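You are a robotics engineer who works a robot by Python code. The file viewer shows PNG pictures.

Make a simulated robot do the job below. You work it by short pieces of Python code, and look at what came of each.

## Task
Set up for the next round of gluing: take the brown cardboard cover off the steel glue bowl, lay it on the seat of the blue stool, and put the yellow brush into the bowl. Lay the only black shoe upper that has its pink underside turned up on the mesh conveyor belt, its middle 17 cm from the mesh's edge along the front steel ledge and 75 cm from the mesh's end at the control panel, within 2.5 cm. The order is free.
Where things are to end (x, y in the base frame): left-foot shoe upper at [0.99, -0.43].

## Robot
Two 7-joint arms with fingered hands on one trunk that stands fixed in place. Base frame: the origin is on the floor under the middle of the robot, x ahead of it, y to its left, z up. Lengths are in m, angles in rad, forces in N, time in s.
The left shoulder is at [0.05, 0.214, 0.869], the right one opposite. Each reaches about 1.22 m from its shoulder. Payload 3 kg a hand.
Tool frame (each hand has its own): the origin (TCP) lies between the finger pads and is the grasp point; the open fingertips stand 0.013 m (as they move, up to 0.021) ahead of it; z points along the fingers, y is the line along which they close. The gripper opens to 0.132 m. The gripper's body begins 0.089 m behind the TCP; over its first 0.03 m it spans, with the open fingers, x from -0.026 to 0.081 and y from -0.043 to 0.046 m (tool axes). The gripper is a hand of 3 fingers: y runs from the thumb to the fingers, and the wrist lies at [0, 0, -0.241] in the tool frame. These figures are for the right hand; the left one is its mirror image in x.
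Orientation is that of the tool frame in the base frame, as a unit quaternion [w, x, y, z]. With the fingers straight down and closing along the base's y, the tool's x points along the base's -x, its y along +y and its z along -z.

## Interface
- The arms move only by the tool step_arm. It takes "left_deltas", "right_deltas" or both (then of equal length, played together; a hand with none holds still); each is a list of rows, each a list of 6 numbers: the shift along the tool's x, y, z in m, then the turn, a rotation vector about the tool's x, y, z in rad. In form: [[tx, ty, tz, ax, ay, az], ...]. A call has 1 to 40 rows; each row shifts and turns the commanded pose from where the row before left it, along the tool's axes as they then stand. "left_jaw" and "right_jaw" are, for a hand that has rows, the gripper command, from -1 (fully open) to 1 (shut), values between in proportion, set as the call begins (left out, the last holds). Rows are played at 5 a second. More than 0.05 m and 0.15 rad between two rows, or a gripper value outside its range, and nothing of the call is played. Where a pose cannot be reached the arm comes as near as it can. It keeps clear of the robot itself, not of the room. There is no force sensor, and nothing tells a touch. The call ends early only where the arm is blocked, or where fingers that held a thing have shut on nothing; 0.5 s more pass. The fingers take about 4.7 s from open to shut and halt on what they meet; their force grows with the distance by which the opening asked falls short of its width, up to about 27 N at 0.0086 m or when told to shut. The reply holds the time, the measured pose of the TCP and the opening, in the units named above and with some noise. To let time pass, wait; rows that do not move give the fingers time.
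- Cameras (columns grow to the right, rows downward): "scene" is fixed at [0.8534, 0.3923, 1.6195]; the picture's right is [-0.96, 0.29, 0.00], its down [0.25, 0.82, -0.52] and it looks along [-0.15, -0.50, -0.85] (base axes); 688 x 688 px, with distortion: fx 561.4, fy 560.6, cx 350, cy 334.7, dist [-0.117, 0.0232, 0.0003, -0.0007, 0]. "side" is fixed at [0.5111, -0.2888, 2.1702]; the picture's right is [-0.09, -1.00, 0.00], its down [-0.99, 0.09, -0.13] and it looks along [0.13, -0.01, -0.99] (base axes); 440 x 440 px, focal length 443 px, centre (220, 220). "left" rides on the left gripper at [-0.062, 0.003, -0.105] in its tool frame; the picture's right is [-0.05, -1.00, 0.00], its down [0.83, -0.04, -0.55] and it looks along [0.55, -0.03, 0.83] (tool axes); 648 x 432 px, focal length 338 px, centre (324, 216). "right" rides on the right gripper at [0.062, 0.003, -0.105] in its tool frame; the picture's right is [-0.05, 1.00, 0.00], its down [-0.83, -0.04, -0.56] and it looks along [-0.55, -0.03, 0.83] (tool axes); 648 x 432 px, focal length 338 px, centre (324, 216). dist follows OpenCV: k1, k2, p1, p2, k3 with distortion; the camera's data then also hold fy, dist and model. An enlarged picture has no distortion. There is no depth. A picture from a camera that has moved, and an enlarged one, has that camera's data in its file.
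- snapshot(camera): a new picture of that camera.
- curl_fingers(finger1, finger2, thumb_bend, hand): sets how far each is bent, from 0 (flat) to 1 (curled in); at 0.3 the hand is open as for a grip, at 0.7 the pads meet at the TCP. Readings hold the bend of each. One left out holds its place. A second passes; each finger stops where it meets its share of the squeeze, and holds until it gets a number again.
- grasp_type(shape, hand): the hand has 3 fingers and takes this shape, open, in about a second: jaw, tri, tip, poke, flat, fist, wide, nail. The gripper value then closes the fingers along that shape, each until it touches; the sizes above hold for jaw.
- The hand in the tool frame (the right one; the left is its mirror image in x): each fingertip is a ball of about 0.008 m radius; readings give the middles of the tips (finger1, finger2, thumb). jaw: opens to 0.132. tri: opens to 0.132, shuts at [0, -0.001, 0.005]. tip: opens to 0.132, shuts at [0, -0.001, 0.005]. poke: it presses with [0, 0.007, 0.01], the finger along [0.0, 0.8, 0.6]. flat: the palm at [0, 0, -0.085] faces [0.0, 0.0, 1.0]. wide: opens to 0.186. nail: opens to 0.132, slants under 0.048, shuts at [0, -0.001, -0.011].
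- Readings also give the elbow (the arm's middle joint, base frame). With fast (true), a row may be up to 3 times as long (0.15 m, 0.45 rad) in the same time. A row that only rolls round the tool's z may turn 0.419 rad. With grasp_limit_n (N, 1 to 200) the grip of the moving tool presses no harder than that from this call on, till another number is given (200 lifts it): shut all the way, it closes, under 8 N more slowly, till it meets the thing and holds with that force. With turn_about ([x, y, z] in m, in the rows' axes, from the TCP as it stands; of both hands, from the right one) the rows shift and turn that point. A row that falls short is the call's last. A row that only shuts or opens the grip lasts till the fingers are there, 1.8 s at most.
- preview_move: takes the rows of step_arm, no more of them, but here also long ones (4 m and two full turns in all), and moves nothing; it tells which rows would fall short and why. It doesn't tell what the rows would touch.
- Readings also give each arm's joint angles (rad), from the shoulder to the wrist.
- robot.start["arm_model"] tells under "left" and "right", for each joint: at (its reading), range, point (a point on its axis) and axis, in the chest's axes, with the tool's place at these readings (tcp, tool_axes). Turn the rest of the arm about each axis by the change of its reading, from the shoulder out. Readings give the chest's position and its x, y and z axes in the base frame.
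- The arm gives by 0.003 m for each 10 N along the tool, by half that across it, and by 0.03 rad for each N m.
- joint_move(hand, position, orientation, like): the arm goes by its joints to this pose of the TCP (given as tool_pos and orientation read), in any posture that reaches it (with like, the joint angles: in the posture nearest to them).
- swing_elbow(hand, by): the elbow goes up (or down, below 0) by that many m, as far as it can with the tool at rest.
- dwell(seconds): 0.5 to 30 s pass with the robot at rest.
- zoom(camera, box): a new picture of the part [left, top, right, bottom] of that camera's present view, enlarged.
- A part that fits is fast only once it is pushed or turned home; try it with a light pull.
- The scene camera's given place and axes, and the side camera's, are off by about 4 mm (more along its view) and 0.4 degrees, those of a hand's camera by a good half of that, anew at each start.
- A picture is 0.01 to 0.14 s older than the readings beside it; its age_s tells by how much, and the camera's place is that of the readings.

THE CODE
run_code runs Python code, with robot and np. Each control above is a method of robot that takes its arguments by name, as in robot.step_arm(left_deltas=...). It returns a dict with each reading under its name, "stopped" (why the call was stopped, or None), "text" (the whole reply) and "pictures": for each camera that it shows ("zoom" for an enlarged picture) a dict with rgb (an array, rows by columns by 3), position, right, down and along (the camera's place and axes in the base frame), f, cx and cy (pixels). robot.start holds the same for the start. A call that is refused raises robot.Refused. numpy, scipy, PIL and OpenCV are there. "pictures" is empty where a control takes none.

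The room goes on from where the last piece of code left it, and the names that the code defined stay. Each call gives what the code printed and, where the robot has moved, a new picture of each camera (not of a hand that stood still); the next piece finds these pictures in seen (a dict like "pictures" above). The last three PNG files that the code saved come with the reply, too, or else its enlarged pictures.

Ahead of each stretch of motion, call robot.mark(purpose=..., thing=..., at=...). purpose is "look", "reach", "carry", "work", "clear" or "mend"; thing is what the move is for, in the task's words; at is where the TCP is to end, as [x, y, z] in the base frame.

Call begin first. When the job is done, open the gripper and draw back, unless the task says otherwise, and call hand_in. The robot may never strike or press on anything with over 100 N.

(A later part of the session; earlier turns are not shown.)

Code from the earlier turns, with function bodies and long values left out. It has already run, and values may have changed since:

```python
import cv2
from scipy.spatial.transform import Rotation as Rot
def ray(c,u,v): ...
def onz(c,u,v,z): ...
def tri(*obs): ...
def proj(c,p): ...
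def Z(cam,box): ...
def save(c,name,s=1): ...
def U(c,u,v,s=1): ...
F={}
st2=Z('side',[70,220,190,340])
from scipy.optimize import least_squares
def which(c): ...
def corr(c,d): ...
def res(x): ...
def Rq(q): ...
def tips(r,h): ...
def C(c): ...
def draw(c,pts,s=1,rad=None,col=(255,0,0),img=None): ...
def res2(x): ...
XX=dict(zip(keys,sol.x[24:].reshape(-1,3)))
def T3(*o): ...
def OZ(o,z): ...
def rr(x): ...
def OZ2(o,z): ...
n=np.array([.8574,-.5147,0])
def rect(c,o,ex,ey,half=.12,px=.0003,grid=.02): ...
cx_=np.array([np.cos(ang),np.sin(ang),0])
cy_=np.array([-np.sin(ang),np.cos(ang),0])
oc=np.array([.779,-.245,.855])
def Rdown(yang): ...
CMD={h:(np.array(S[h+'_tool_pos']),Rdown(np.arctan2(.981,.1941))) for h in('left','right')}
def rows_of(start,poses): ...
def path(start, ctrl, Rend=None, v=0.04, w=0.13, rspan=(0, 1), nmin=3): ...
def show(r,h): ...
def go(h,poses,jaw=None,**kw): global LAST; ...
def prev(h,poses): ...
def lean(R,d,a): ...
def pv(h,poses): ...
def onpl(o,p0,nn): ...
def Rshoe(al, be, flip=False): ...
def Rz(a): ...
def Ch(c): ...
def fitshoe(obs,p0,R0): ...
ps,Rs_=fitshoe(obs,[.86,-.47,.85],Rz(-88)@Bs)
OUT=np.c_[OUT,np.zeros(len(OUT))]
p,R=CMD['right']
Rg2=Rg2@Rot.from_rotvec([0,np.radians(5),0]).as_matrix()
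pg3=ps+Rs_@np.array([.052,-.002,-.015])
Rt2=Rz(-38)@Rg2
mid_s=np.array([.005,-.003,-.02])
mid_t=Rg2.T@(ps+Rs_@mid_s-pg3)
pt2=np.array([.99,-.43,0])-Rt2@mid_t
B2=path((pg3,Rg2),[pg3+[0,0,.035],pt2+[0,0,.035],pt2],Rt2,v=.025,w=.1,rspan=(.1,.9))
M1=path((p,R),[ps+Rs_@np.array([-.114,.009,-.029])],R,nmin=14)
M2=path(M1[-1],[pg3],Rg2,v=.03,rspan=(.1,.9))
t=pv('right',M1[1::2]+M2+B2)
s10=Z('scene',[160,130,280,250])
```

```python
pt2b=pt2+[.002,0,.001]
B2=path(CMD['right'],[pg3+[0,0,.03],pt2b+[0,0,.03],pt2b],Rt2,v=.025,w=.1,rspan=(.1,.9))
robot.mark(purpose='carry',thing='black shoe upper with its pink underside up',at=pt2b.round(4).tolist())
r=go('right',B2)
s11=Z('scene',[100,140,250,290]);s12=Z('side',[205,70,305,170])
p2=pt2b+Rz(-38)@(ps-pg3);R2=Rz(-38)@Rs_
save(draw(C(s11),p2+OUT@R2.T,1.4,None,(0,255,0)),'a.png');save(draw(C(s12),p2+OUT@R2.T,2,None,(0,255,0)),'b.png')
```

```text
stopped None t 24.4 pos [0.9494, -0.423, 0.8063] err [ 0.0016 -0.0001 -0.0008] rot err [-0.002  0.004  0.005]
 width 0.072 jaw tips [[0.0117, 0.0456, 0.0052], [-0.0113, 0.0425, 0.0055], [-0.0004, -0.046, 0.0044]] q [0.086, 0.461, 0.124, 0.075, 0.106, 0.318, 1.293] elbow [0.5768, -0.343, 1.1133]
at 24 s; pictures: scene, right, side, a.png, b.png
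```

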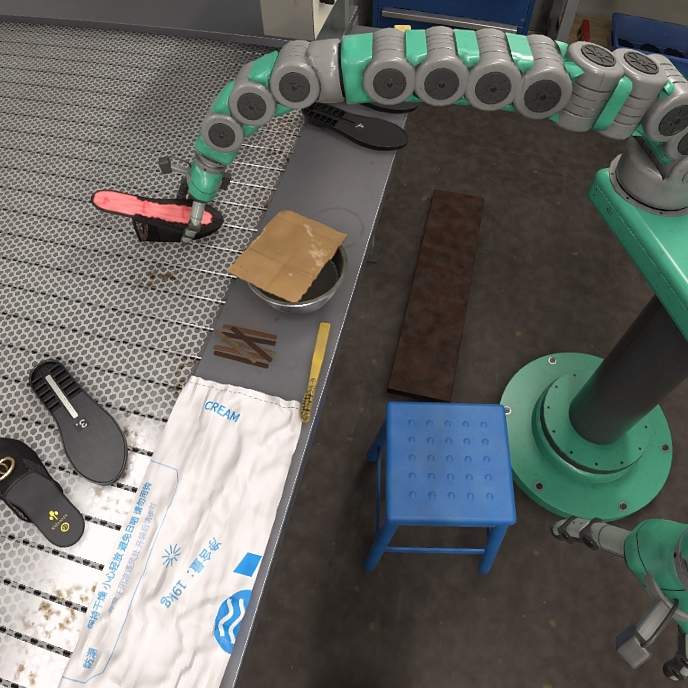

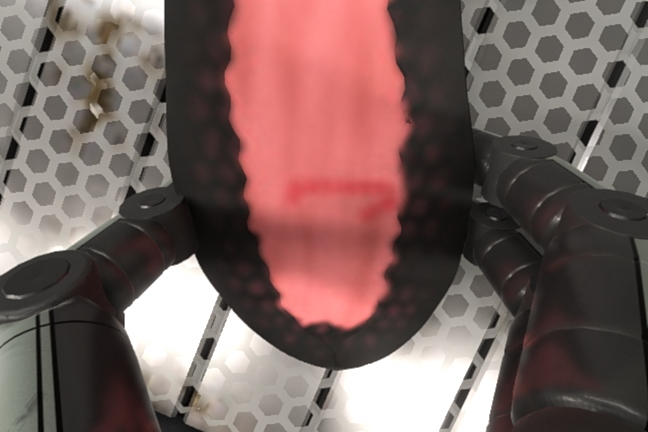

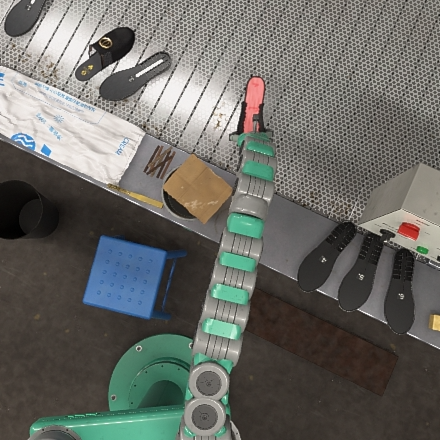

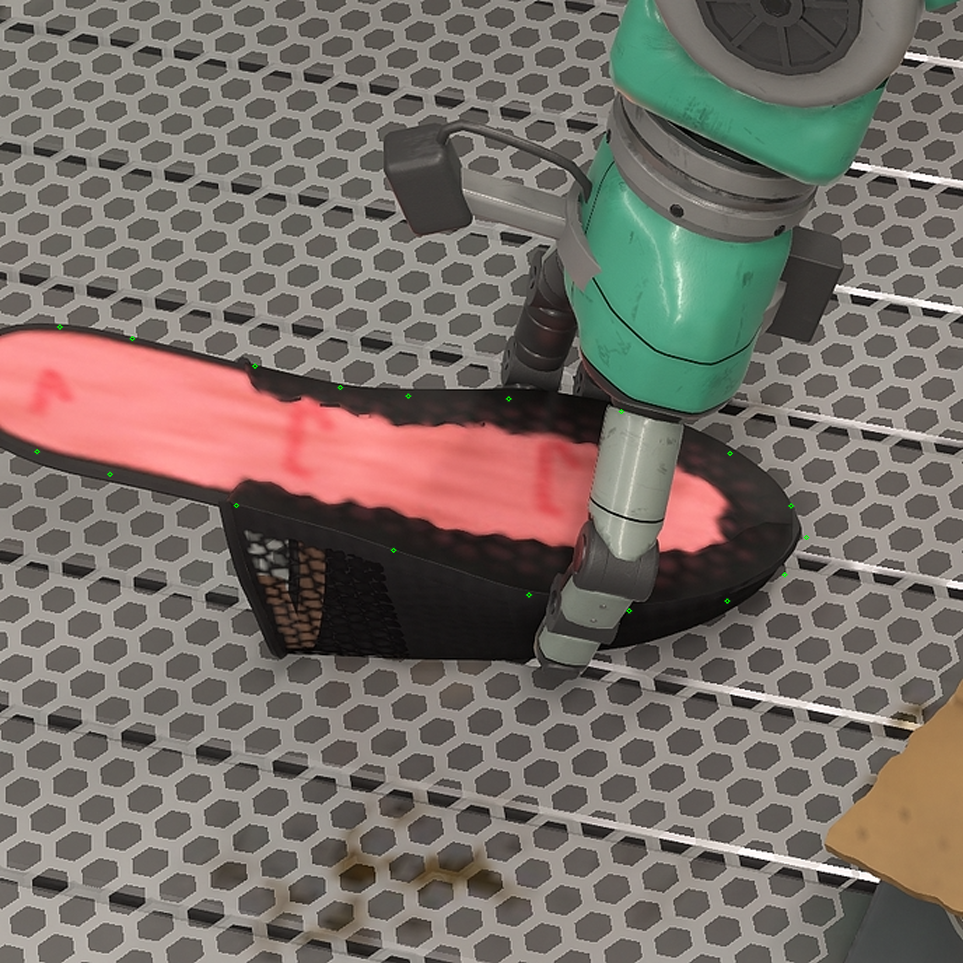

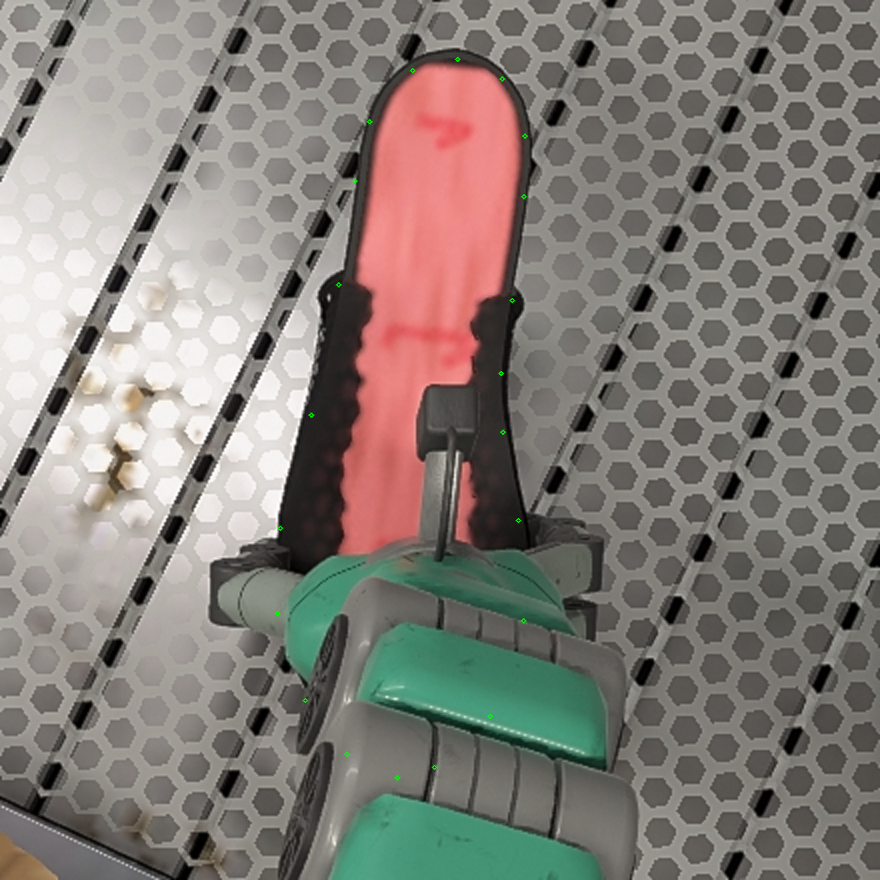

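```python
p,R=CMD['right']
Rc=Rdown(np.radians(43.3-90));pc=np.array([.779,-.2452,.854])
A2=path((p,R),[p-.13*R[:,2],pc+[.02,-.02,.11],pc+[0,0,.035]],Rc,rspan=(.15,.9),v=.035,w=.12)
t=pv('right',A2+[(pc,Rc)]);print(len(A2),t)
print(np.array([a[0]+a[1]@np.array([0,-.1,0]) for a in A2]).round(3))
if 'short' not in t:
    robot.mark(purpose='clear',thing='black shoe upper with its pink underside up',at=p.round(4).tolist())
    r=go('right',[CMD['right']],jaw=-.5)
    r=robot.grasp_type(shape='wide',hand='right');show(r,'right')
    robot.mark(purpose='reach',thing='brown cardboard cover',at=pc.round(4).tolist())
    r=go('right',A2,jaw=1-2*.157/.186)
```

```text
14 every row is in reach
[[ 0.954 -0.323  0.815]
 [ 0.944 -0.32   0.832]
 [ 0.922 -0.31   0.858]
 [ 0.894 -0.296  0.877]
 [ 0.869 -0.282  0.89 ]
 [ 0.846 -0.269  0.901]
 [ 0.823 -0.256  0.909]
 [ 0.801 -0.244  0.916]
 [ 0.779 -0.23   0.921]
 [ 0.755 -0.214  0.923]
 [ 0.73  -0.195  0.919]
 [ 0.717 -0.18   0.906]
 [ 0.712 -0.174  0.893]
 [ 0.71  -0.172  0.889]]
stopped None t 26.0 pos [0.9493, -0.4231, 0.8066] err [ 0.0015 -0.0002 -0.0005] rot err [-0.005  0.001  0.006]
 width 0.0985 jaw tips [[0.0122, 0.0567, 0.0041], [-0.0119, 0.0581, 0.0052], [-0.0002, -0.0597, 0.0048]] q [0.086, 0.461, 0.124, 0.077, 0.106, 0.318, 1.292] elbow [0.5757, -0.3414, 1.1148]
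stopped None t 26.9 pos [0.9492, -0.4231, 0.8066] err [ 0.0014 -0.0002 -0.0005] rot err [-0.005  0.001  0.006]
 width 0.1839 wide tips [[0.0114, 0.101, -0.0117], [-0.0114, 0.0992, -0.0096], [-0.0002, -0.1014, -0.0147]] q [0.086, 0.461, 0.124, 0.077, 0.106, 0.318, 1.292] elbow [0.5757, -0.3414, 1.1148]
stopped None t 30.1 pos [0.7807, -0.2438, 0.888] err [ 0.0017  0.0014 -0.001 ] rot err [0.004 0.001 0.002]
 width 0.1575 wide tips [[0.012, 0.0868, -0.0026], [-0.0122, 0.0872, -0.0019], [0.0003, -0.0869, -0.0032]] q [0.091, 0.349, -0.033, 0.15, 0.037, 0.499, 0.777] elbow [0.5428, -0.2379, 1.2457]
at 30 s; pictures: scene, right, side
```

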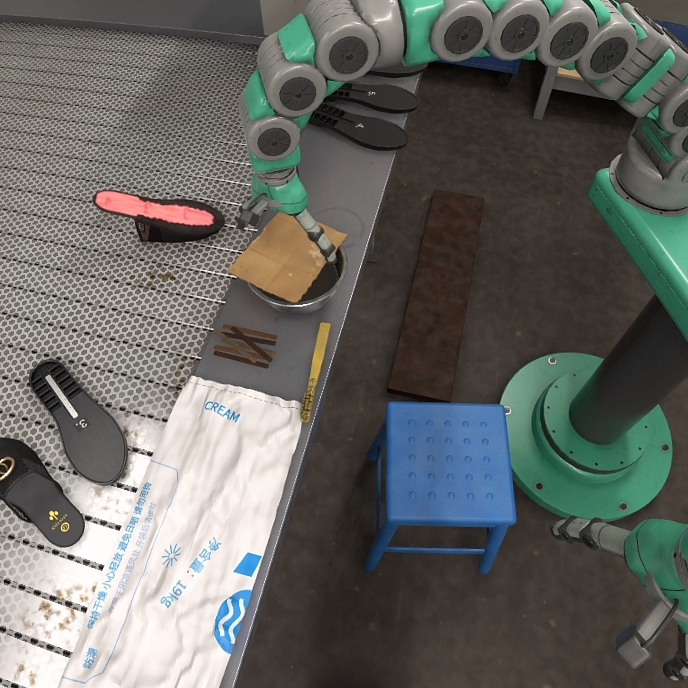

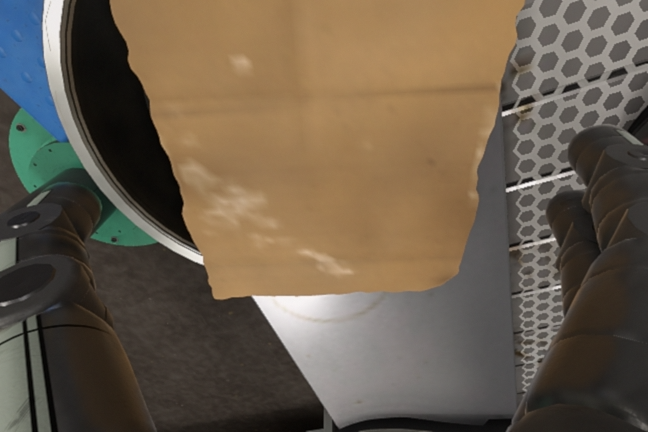

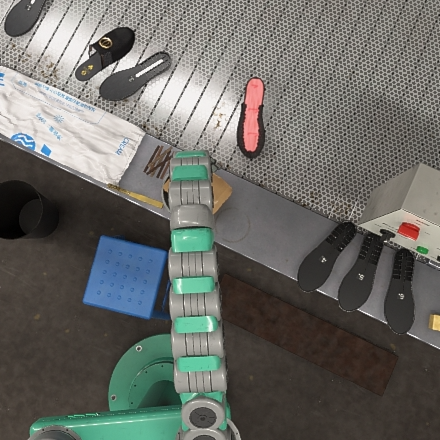

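```python
h4=seen['right'];hz=Z('right',[100,0,550,300])
save(rect(Ch(h4),oc,cx_,cy_)[0],'a.png')
for k,uv in(('spot',(240,64)),('C',(214,298))):
    print(k,tri(U(Ch(h4),*uv),*[(C(c),a,b) for c,a,b in F[k][:2]]),tri(U(h4,*uv),*[(C(c),a,b) for c,a,b in F[k][:2]]),XX[k].round(4))
s13=Z('scene',[225,175,365,315]);save(draw(C(s13),tips(r,'right'),1.4,.008,(0,255,0)),'b.png')
s14=Z('side',[203,68,303,168]);s15=Z('scene',[88,145,232,289])
save(np.hstack([cv2.resize(s14['rgb'],(688,688),interpolation=cv2.INTER_CUBIC),s15['rgb']]),'c.png')
```

```text
spot (array([ 0.7876, -0.1971,  0.8562]), [0.0017, 0.0009, 0.0011]) (array([ 0.7883, -0.1965,  0.8559]), [0.0033, 0.0017, 0.0019]) [ 0.787  -0.1981  0.8561]
C (array([ 0.6699, -0.2546,  0.8539]), [0.0024, 0.0021, 0.0005]) (array([ 0.67  , -0.2545,  0.8535]), [0.0028, 0.0023, 0.0006]) [ 0.6696 -0.2551  0.8561]
at 30 s; pictures: a.png, b.png, c.png
```

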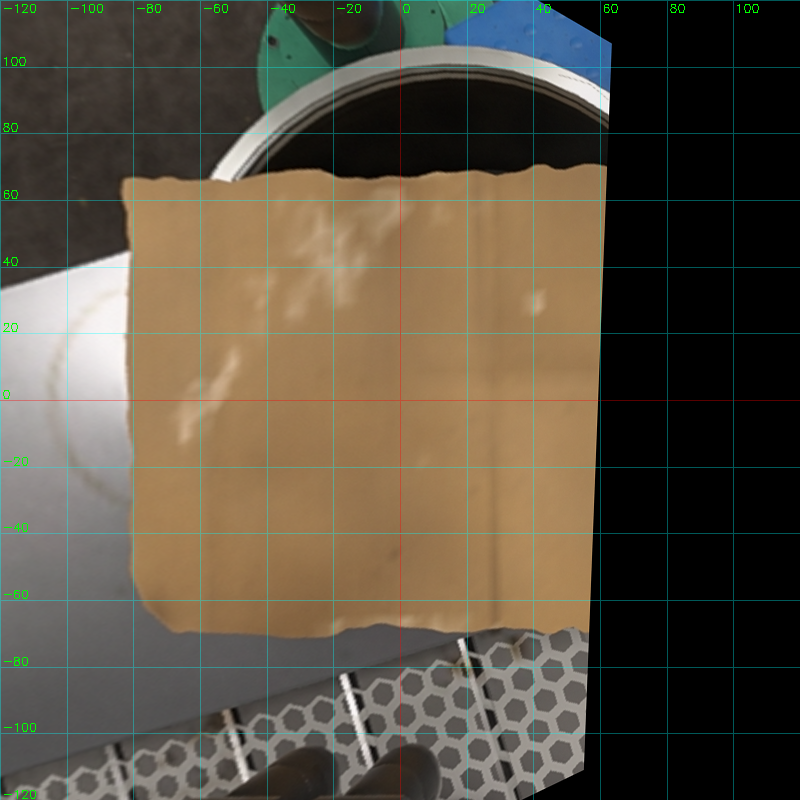

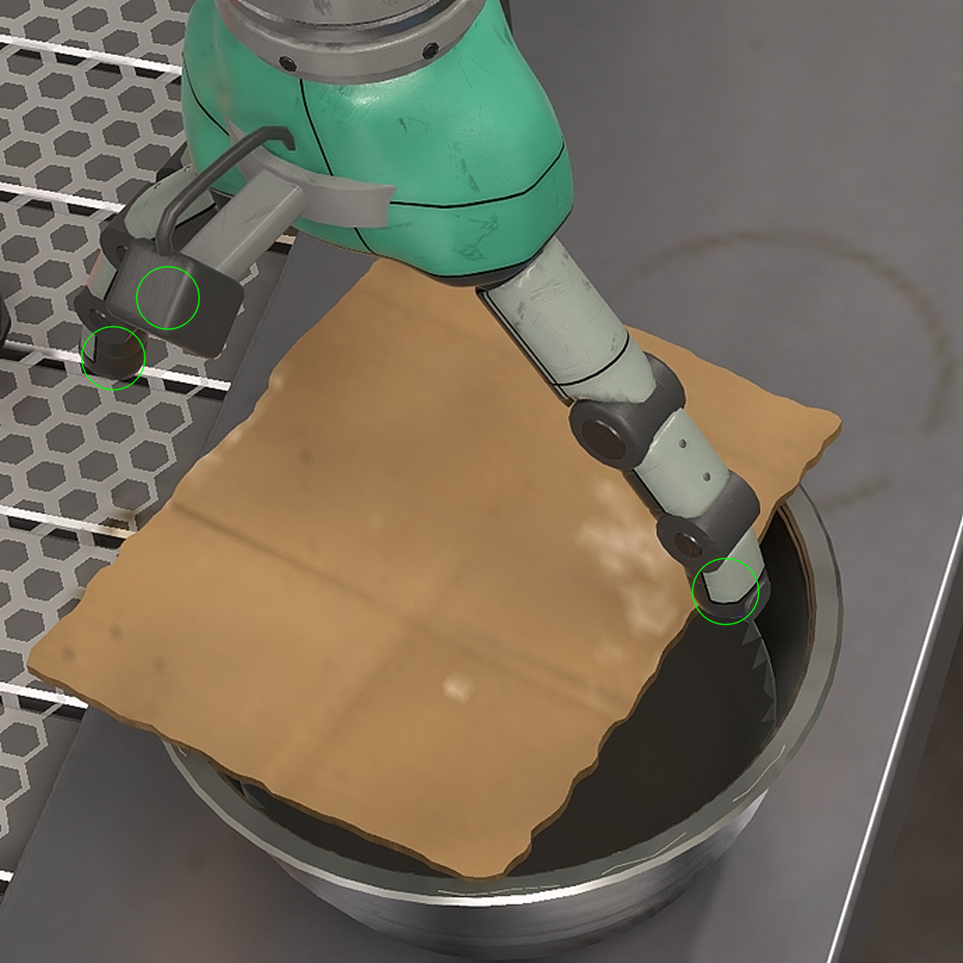

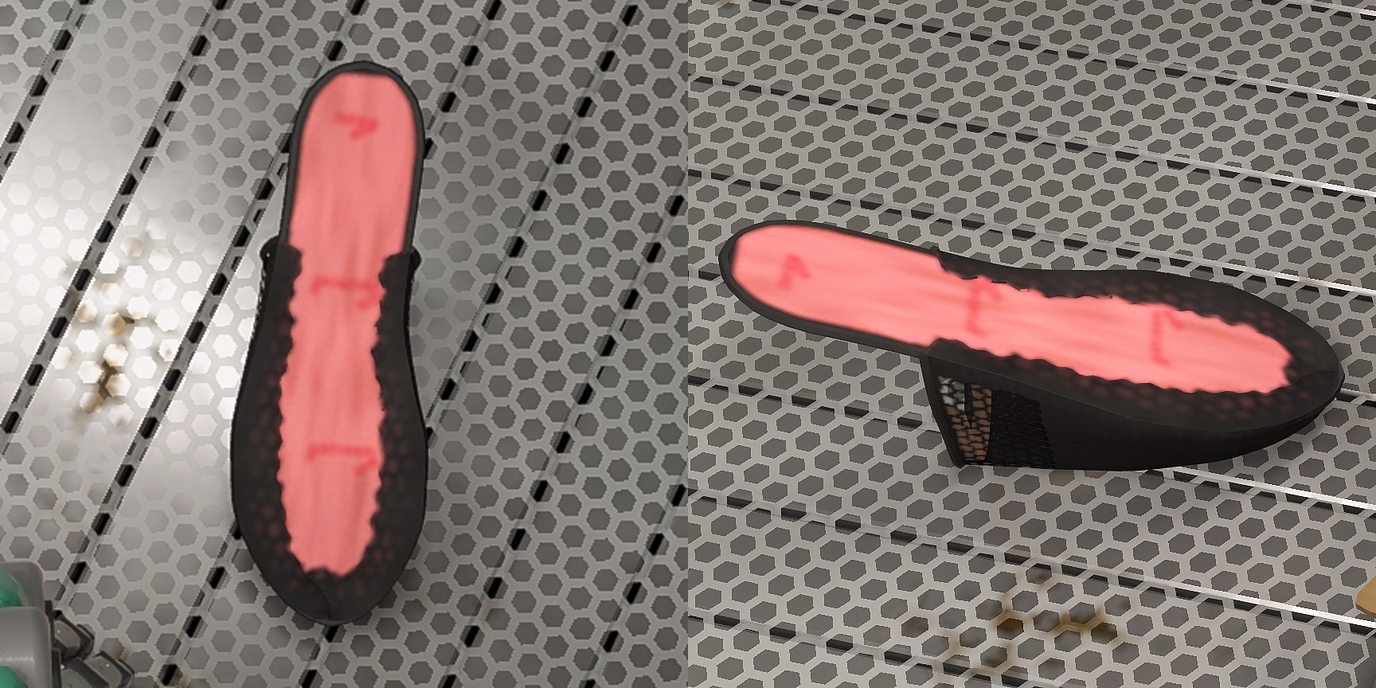

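```python
ss=688/440
obs=[(k,U(C(s14),*a,ss)) for k,a in(('heelmark',(372,126)),('heelmark2',(336,118)),('midmark',(374,288)),('midmark2',(316,283)),('toemark',(374,455)),('toemark2',(312,449)),('toetip',(307,572)))]
obs+=[(k,U(C(s15),a[0]-688,a[1])) for k,a in(('heelmark',(793,259)),('heelmark2',(781,287)),('midmark',(978,284)),('midmark2',(972,329)),('toemark',(1160,313)),('toemark2',(1158,362)),('toetip',(1288,385)))]
pf,Rf=fitshoe(obs,p2,R2);print('sole middle',pf+Rf@[0,-.003,0],'body middle',pf+Rf@[0,-.003,-.035],'mass',pf+Rf@[.02,-.003,-.02])
pc=np.array([.7785,-.2465,.852])
r=go('right',path(CMD['right'],[pc],v=.015))
r=go('right',[CMD['right']],jaw=1,grasp_limit_n=5)
s13=Z('scene',[225,185,365,325]);save(s13,'b.png',1.4)
```

```text
res [0.0004 0.0019 0.0021 0.0013 0.0013 0.0007 0.0006 0.0008 0.0002 0.0024
 0.0008 0.0006 0.0011 0.0003]
sole middle [ 0.98700721 -0.42985643  0.84169207] body middle [ 1.00232763 -0.42975231  0.81022345] mass [ 0.97798738 -0.42673653  0.81506672]
stopped None t 31.5 pos [0.7785, -0.246, 0.852] err [0.     0.0005 0.    ] rot err [0.004 0.001 0.002]
 width 0.1575 wide tips [[0.012, 0.0868, -0.0026], [-0.0122, 0.0872, -0.0019], [0.0003, -0.0869, -0.0032]] q [0.093, 0.353, -0.033, 0.173, 0.035, 0.466, 0.771] elbow [0.5431, -0.2415, 1.2309]
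stopped None t 33.0 pos [0.778, -0.2467, 0.8521] err [-0.0005 -0.0002  0.0001] rot err [0.004 0.001 0.002]
 width 0.1398 wide tips [[0.0121, 0.0773, 0.0032], [-0.0116, 0.0777, 0.0033], [0.0001, -0.0793, 0.0023]] q [0.093, 0.353, -0.033, 0.171, 0.035, 0.466, 0.771] elbow [0.5431, -0.2415, 1.2309]
at 33 s; pictures: scene, right, side, b.png
```

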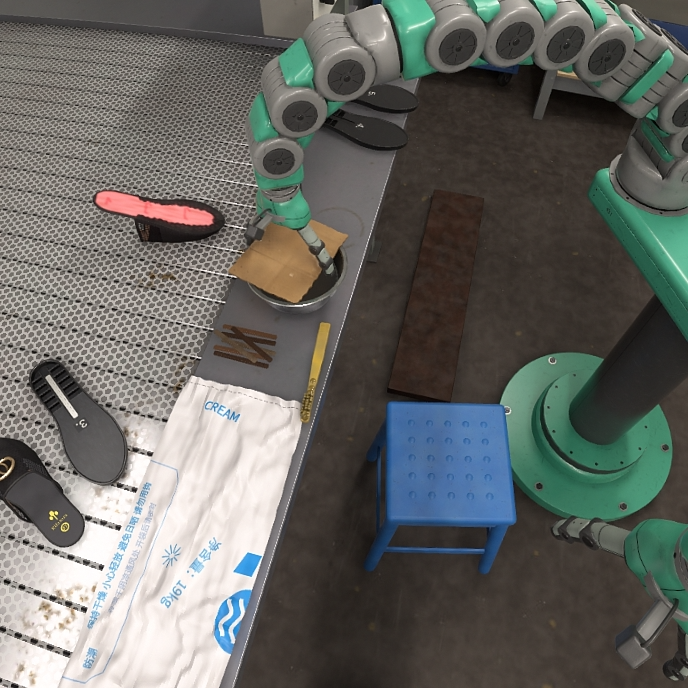

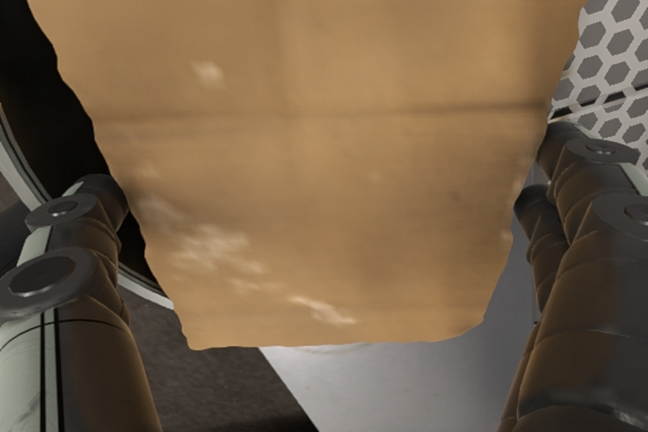

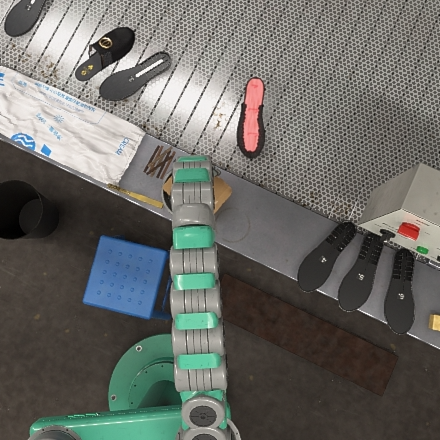

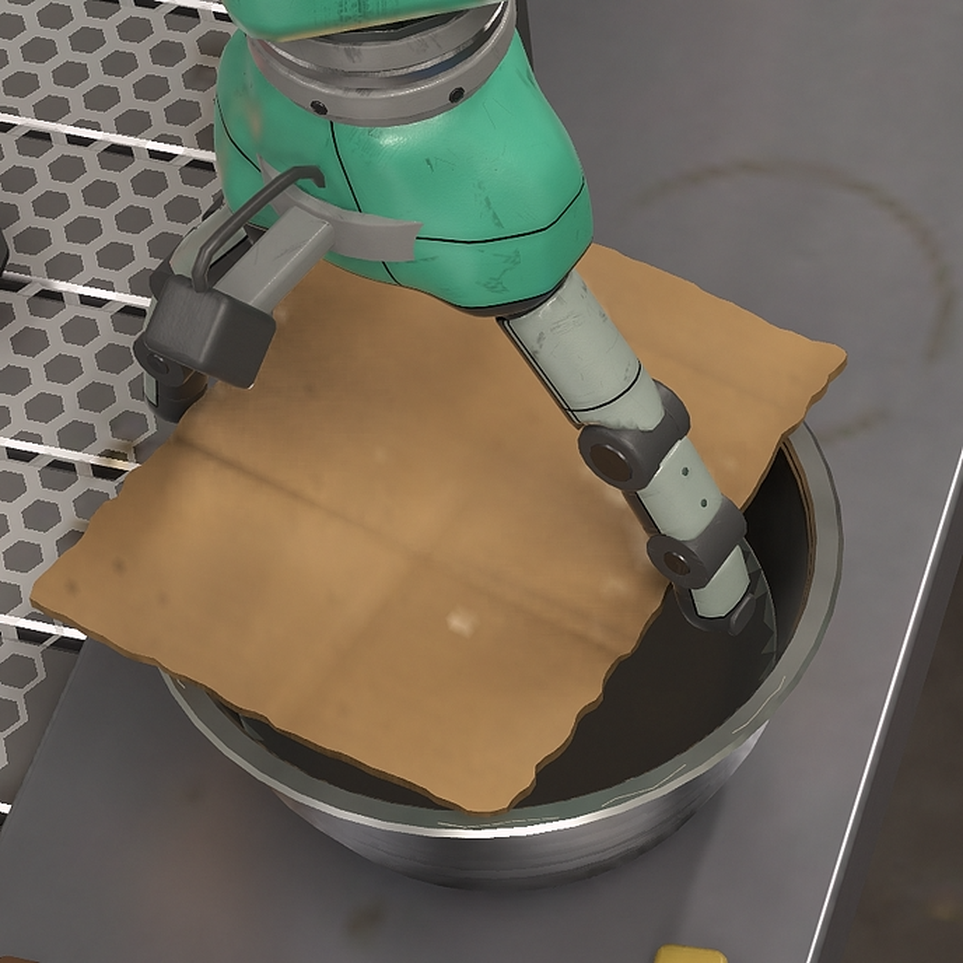

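```python
h5=seen['right']
pst=np.array([.544,.074,.481])
robot.mark(purpose='carry',thing='brown cardboard cover',at=pst.round(4).tolist())
r=go('right',path(CMD['right'],[pc+[0,0,.025]],v=.012))
h6=r['pictures']['right']
save(np.hstack([h5['rgb'],h6['rgb']]),'a.png')
```

```text
stopped None t 34.3 pos [0.778, -0.2469, 0.8764] err [-0.0005 -0.0004 -0.0006] rot err [0.004 0.001 0.002]
 width 0.1387 wide tips [[0.0119, 0.0782, 0.0036], [-0.0116, 0.0773, 0.003], [0.0001, -0.0793, 0.0023]] q [0.091, 0.347, -0.031, 0.161, 0.035, 0.487, 0.771] elbow [0.5415, -0.2386, 1.2432]
Traceback (most recent call last):
  File "code28", line 6, in <module>
    h6=r['pictures']['right']
       ~~~~~~~~~~~~~^^^^^^^^^
KeyError: 'right'
at 34 s; pictures: scene, right, side
```

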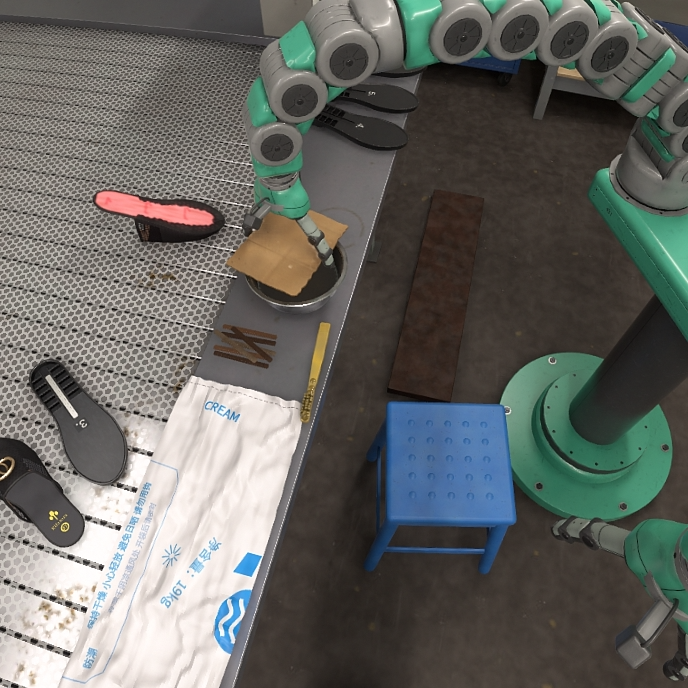

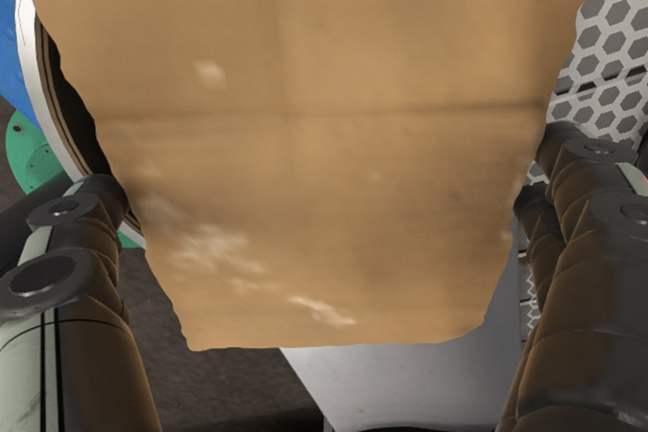

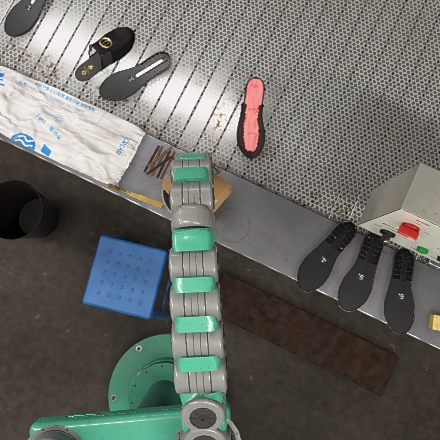

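```python
Rst=Rdown(np.radians(-18.7))
B3=path(CMD['right'],[[.64,-.06,.93],[.544,.074,.88],[.544,.074,.50]],Rst,v=.035,w=.1,rspan=(0,.7))
P_=np.array([b[0] for b in B3]);print(np.c_[P_,(np.array([.7075,-.1362,0])-P_)@n].round(3))
t=pv('right',B3+[(pst,Rst)]);print(len(B3),t)
if 'short' not in t:
    r=go('right',B3)
    s16=Z('scene',[370,370,530,530]);save(s16,'a.png',1.3)
    l2=Z('left',[330,30,570,210]);save(l2,'b.png',1.5)
```

```text
[[ 0.775 -0.241  0.878 -0.112]
 [ 0.763 -0.225  0.883 -0.093]
 [ 0.743 -0.199  0.888 -0.063]
 [ 0.723 -0.172  0.893 -0.032]
 [ 0.703 -0.145  0.895 -0.001]
 [ 0.683 -0.118  0.894  0.03 ]
 [ 0.663 -0.091  0.89   0.061]
 [ 0.644 -0.064  0.882  0.091]
 [ 0.626 -0.039  0.869  0.12 ]
 [ 0.609 -0.016  0.851  0.146]
 [ 0.595  0.004  0.828  0.169]
 [ 0.582  0.021  0.802  0.188]
 [ 0.572  0.035  0.773  0.204]
 [ 0.564  0.046  0.742  0.216]
 [ 0.558  0.054  0.71   0.226]
 [ 0.553  0.061  0.677  0.234]
 [ 0.55   0.066  0.644  0.239]
 [ 0.547  0.07   0.611  0.243]
 [ 0.545  0.072  0.577  0.246]
 [ 0.544  0.073  0.543  0.248]
 [ 0.544  0.074  0.519  0.248]
 [ 0.544  0.074  0.505  0.248]
 [ 0.544  0.074  0.5    0.248]]
23 every row is in reach
stopped None t 39.3 pos [0.5407, 0.0732, 0.4988] err [-0.0033 -0.0008 -0.0012] rot err [-0.001  0.004 -0.002]
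 width 0.1386 wide tips [[0.0119, 0.0782, 0.0036], [-0.012, 0.0783, 0.0023], [0.0001, -0.0793, 0.0023]] q [-0.342, 0.44, -0.182, 0.368, 0.265, 0.117, 0.773] elbow [0.477, 0.0402, 1.0225]
at 39 s; pictures: scene, right, side, a.png, b.png
```

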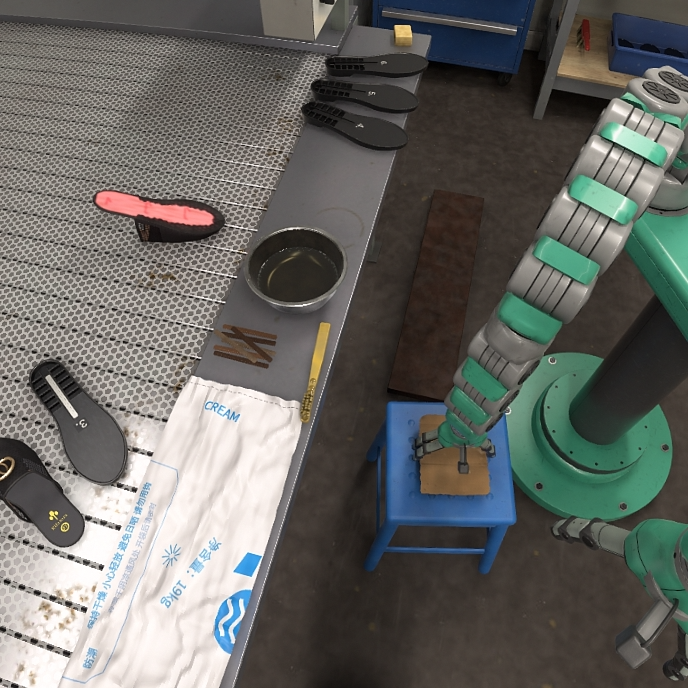

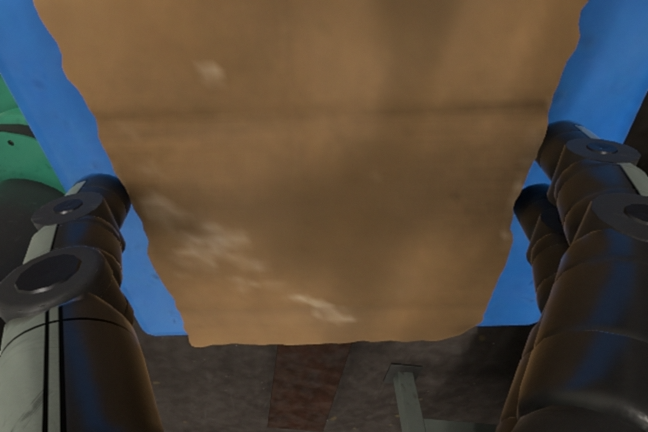

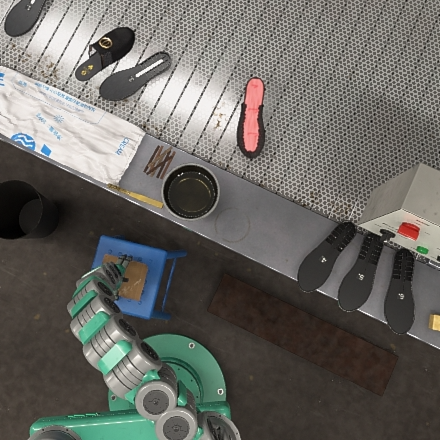

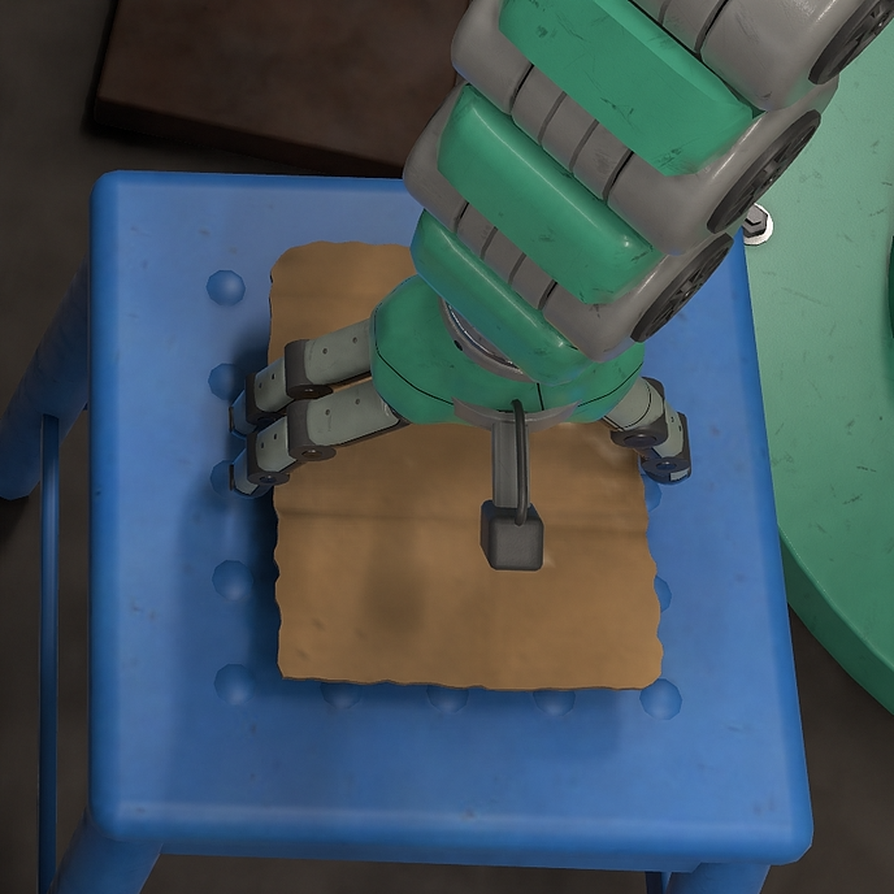

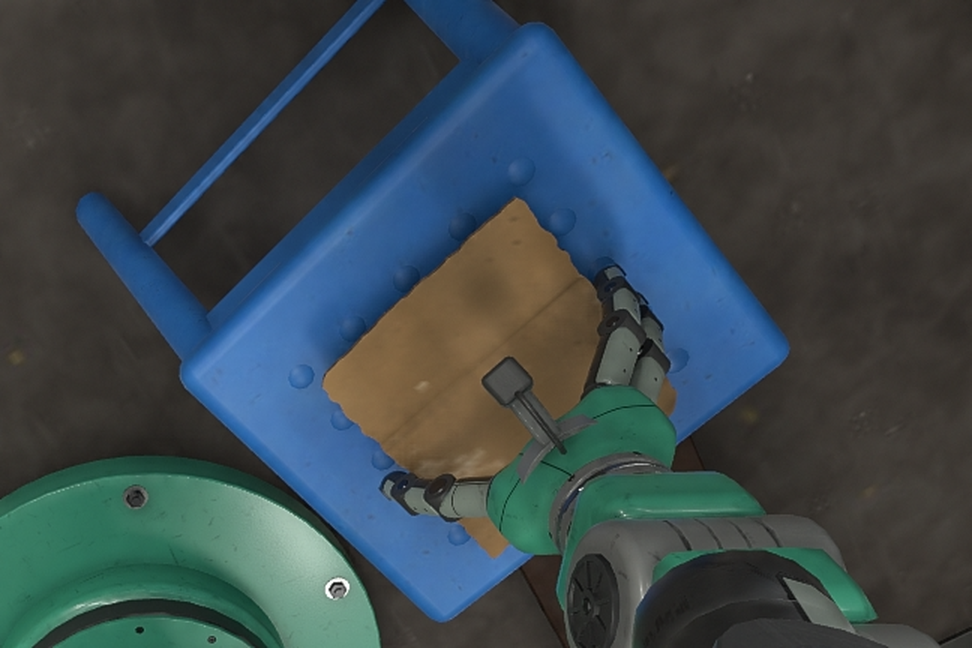

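```python
zz=[tri(U(C(s16),*a,1.3),U(l2,*b,1.5))[0] for a,b in(((283,677),(519,197)),((658,681),(323,382)),((235,684),(521,171)),((660,698),(301,376)))]
print(zz);gap=(zz[0][2]+zz[1][2]-zz[2][2]-zz[3][2])/2;print('cover top over seat',gap)
if .026<gap<.042:
    pst=np.array([.546,.075,.482])
    r=go('right',path(CMD['right'],[pst],v=.01))
    robot.mark(purpose='clear',thing='brown cardboard cover',at=pst.round(4).tolist())
    r=go('right',[CMD['right']],jaw=1-2*.158/.186)
    save(Z('scene',[370,370,530,530]),'a.png',1.3)
b1=Z('scene',[238,212,354,328]);b2=Z('side',[153,155,227,229]);save(b1,'b.png',1.3);save(b2,'c.png',2)
```

```text
[array([0.6298, 0.1301, 0.4832]), array([0.4944, 0.1698, 0.4749]), array([0.6396, 0.1171, 0.437 ]), array([0.4811, 0.1669, 0.4272])]
cover top over seat 0.046949999999999936
at 39 s; pictures: b.png, c.png
```

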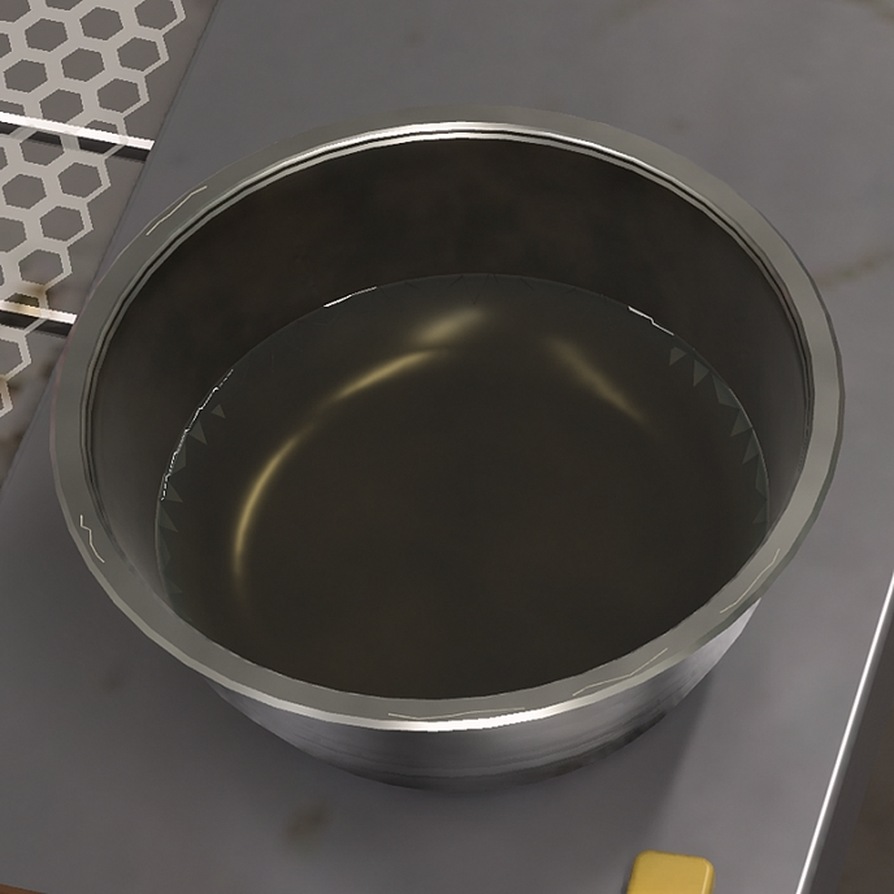

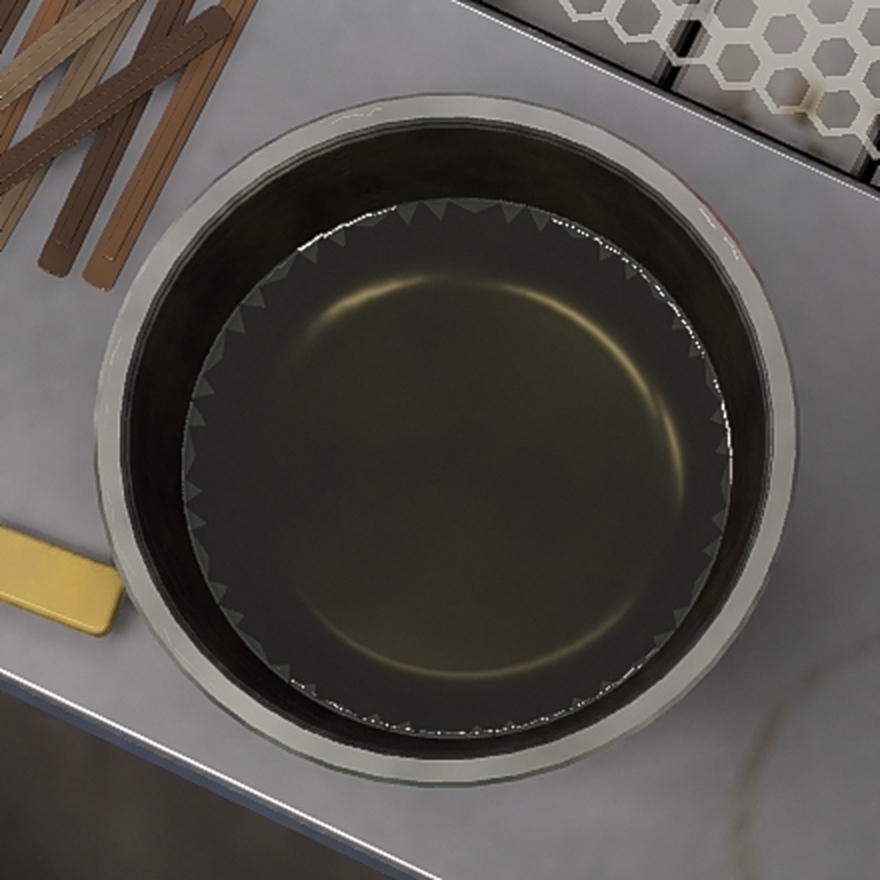

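```python
s17=Z('side',[80,232,172,324]);save(s17,'a.png',2)
h7=robot.snapshot(camera='right')['pictures']['right']
ex=np.array([np.cos(np.radians(-18.7)),np.sin(np.radians(-18.7)),0]);ey=np.cross([0,0,1],ex)
save(np.hstack([rect(C(st2),[.544,.074,.462],ex,ey,.16,.0005)[0],rect(Ch(h7),[.544,.074,.462],ex,ey,.16,.0005)[0]]),'b.png')
```

```text
at 39 s; pictures: a.png, b.png
```

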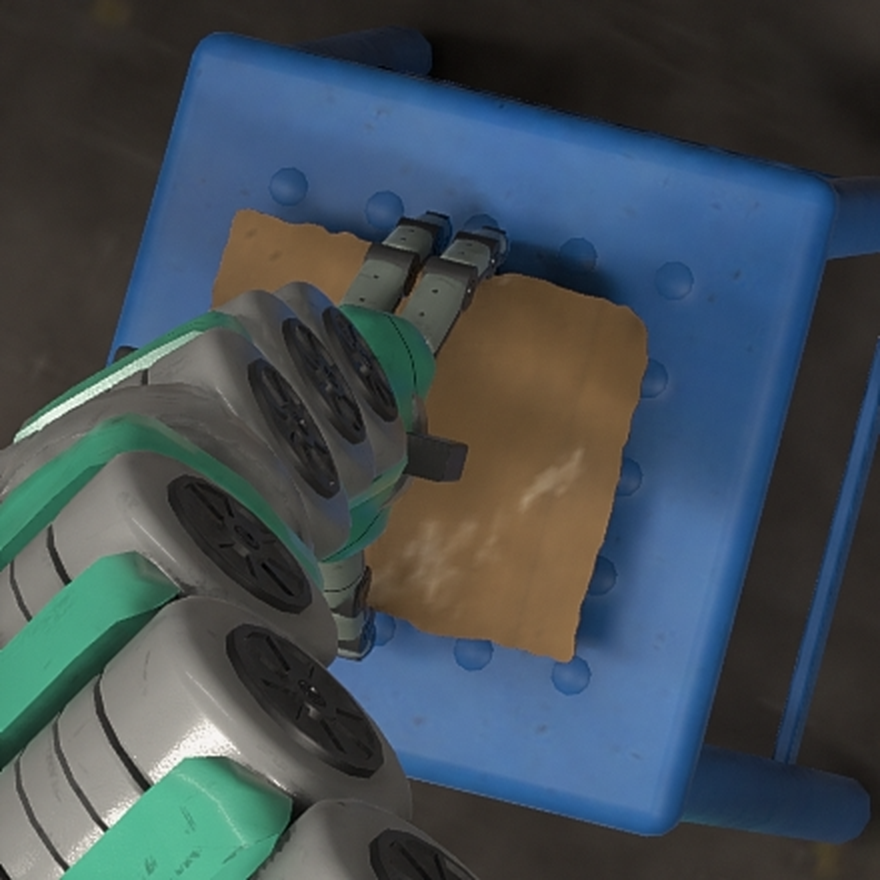

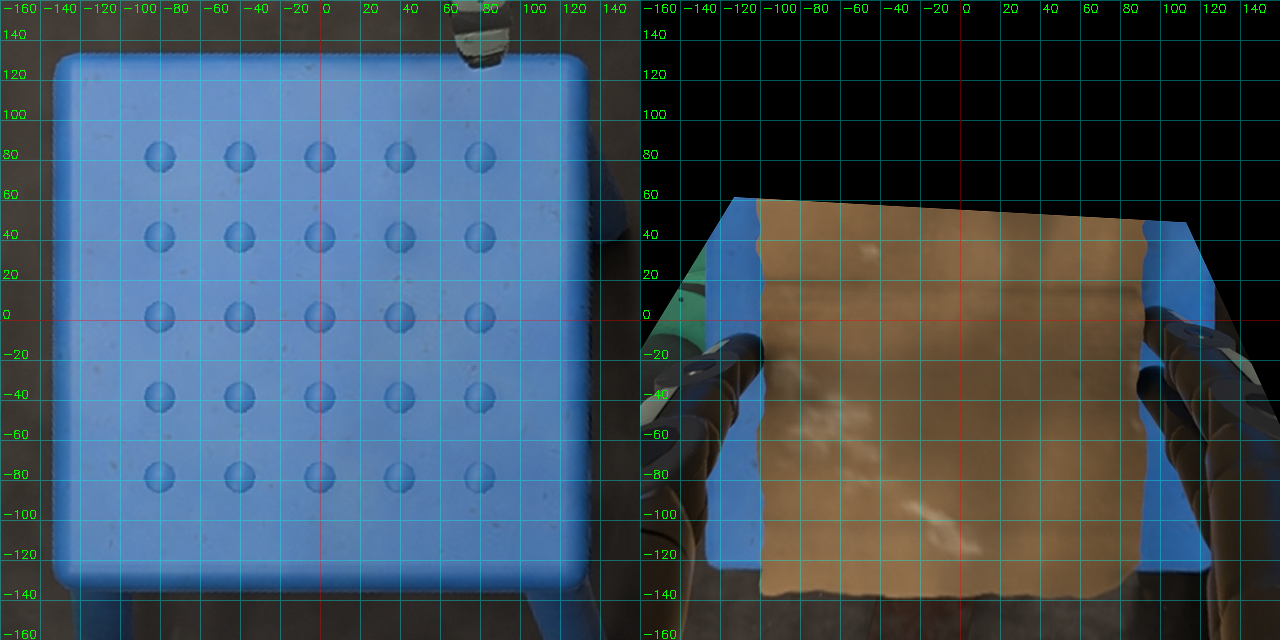

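```python
a_=T3(U(s16,281,677,1.3),U(s17,238,211,2));b_=T3(U(s16,235,684,1.3),U(s17,289,187,2));gap=a_[0][2]-b_[0][2];print(a_,b_,gap)
pst=np.array([.546,.075,.477 if gap>.034 else .481])
robot.mark(purpose='carry',thing='brown cardboard cover',at=pst.round(4).tolist())
r=go('right',path(CMD['right'],[pst],v=.01))
robot.mark(purpose='clear',thing='brown cardboard cover',at=pst.round(4).tolist())
r=go('right',[CMD['right']],jaw=1-2*.158/.186)
save(Z('scene',[370,370,530,530]),'a.png',1.3)
def circ(obs,x0):
    s=least_squares(lambda x:[np.linalg.norm(OZ2(o,x[2])[:2]-x[:2])-x[3] for o in obs],x0);return s.x.round(4),np.abs(s.fun).max().round(4)
print('rim in',circ([U(b2,*a,2) for a in((121,440),(773,440),(447,118),(447,759))]+[U(b1,*a,1.3) for a in((79,430),(815,400),(470,121),(440,699))],[.77,-.22,.85,.08]))
print('glue',circ([U(b2,*a,2) for a in((181,470),(733,470),(457,197),(457,737))]+[U(b1,*a,1.3) for a in((156,530),(770,505),(470,273),(232,370),(672,335))],[.77,-.22,.82,.07]))
print('floor',[OZ(U(b2,*a,2),.785) for a in((465,278),(465,676),(682,480))])
```

```text
(array([0.6347, 0.1351, 0.5044]), [0.0004, 0.0004]) (array([0.6449, 0.1239, 0.4669]), [0.0001, 0.0001]) 0.03749999999999998
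stopped None t 40.8 pos [0.5438, 0.0747, 0.477] err [-0.0022 -0.0003  0.    ] rot err [ 0.     0.003 -0.002]
 width 0.1368 wide tips [[0.0119, 0.0782, 0.0036], [-0.0119, 0.0767, 0.0042], [0.0001, -0.0793, 0.0023]] q [-0.312, 0.461, -0.199, 0.351, 0.22, 0.117, 0.824] elbow [0.4769, 0.0403, 1.0001]
stopped None t 42.2 pos [0.5435, 0.0746, 0.477] err [-0.0025 -0.0004  0.    ] rot err [ 0.     0.003 -0.002]
 width 0.1581 wide tips [[0.0119, 0.0867, -0.0033], [-0.0118, 0.0869, -0.0032], [-0.0005, -0.0883, -0.0046]] q [-0.312, 0.459, -0.199, 0.353, 0.222, 0.117, 0.822] elbow [0.4769, 0.0403, 1.0001]
rim in (array([ 0.7724, -0.2217,  0.8533,  0.0826]), np.float64(0.0004))
glue (array([ 0.7726, -0.2214,  0.8112,  0.0717]), np.float64(0.0006))
floor [array([ 0.8282, -0.2264,  0.785 ]), array([ 0.721 , -0.2176,  0.785 ]), array([ 0.7683, -0.2794,  0.785 ])]
at 42 s; pictures: scene, right, side, a.png
```

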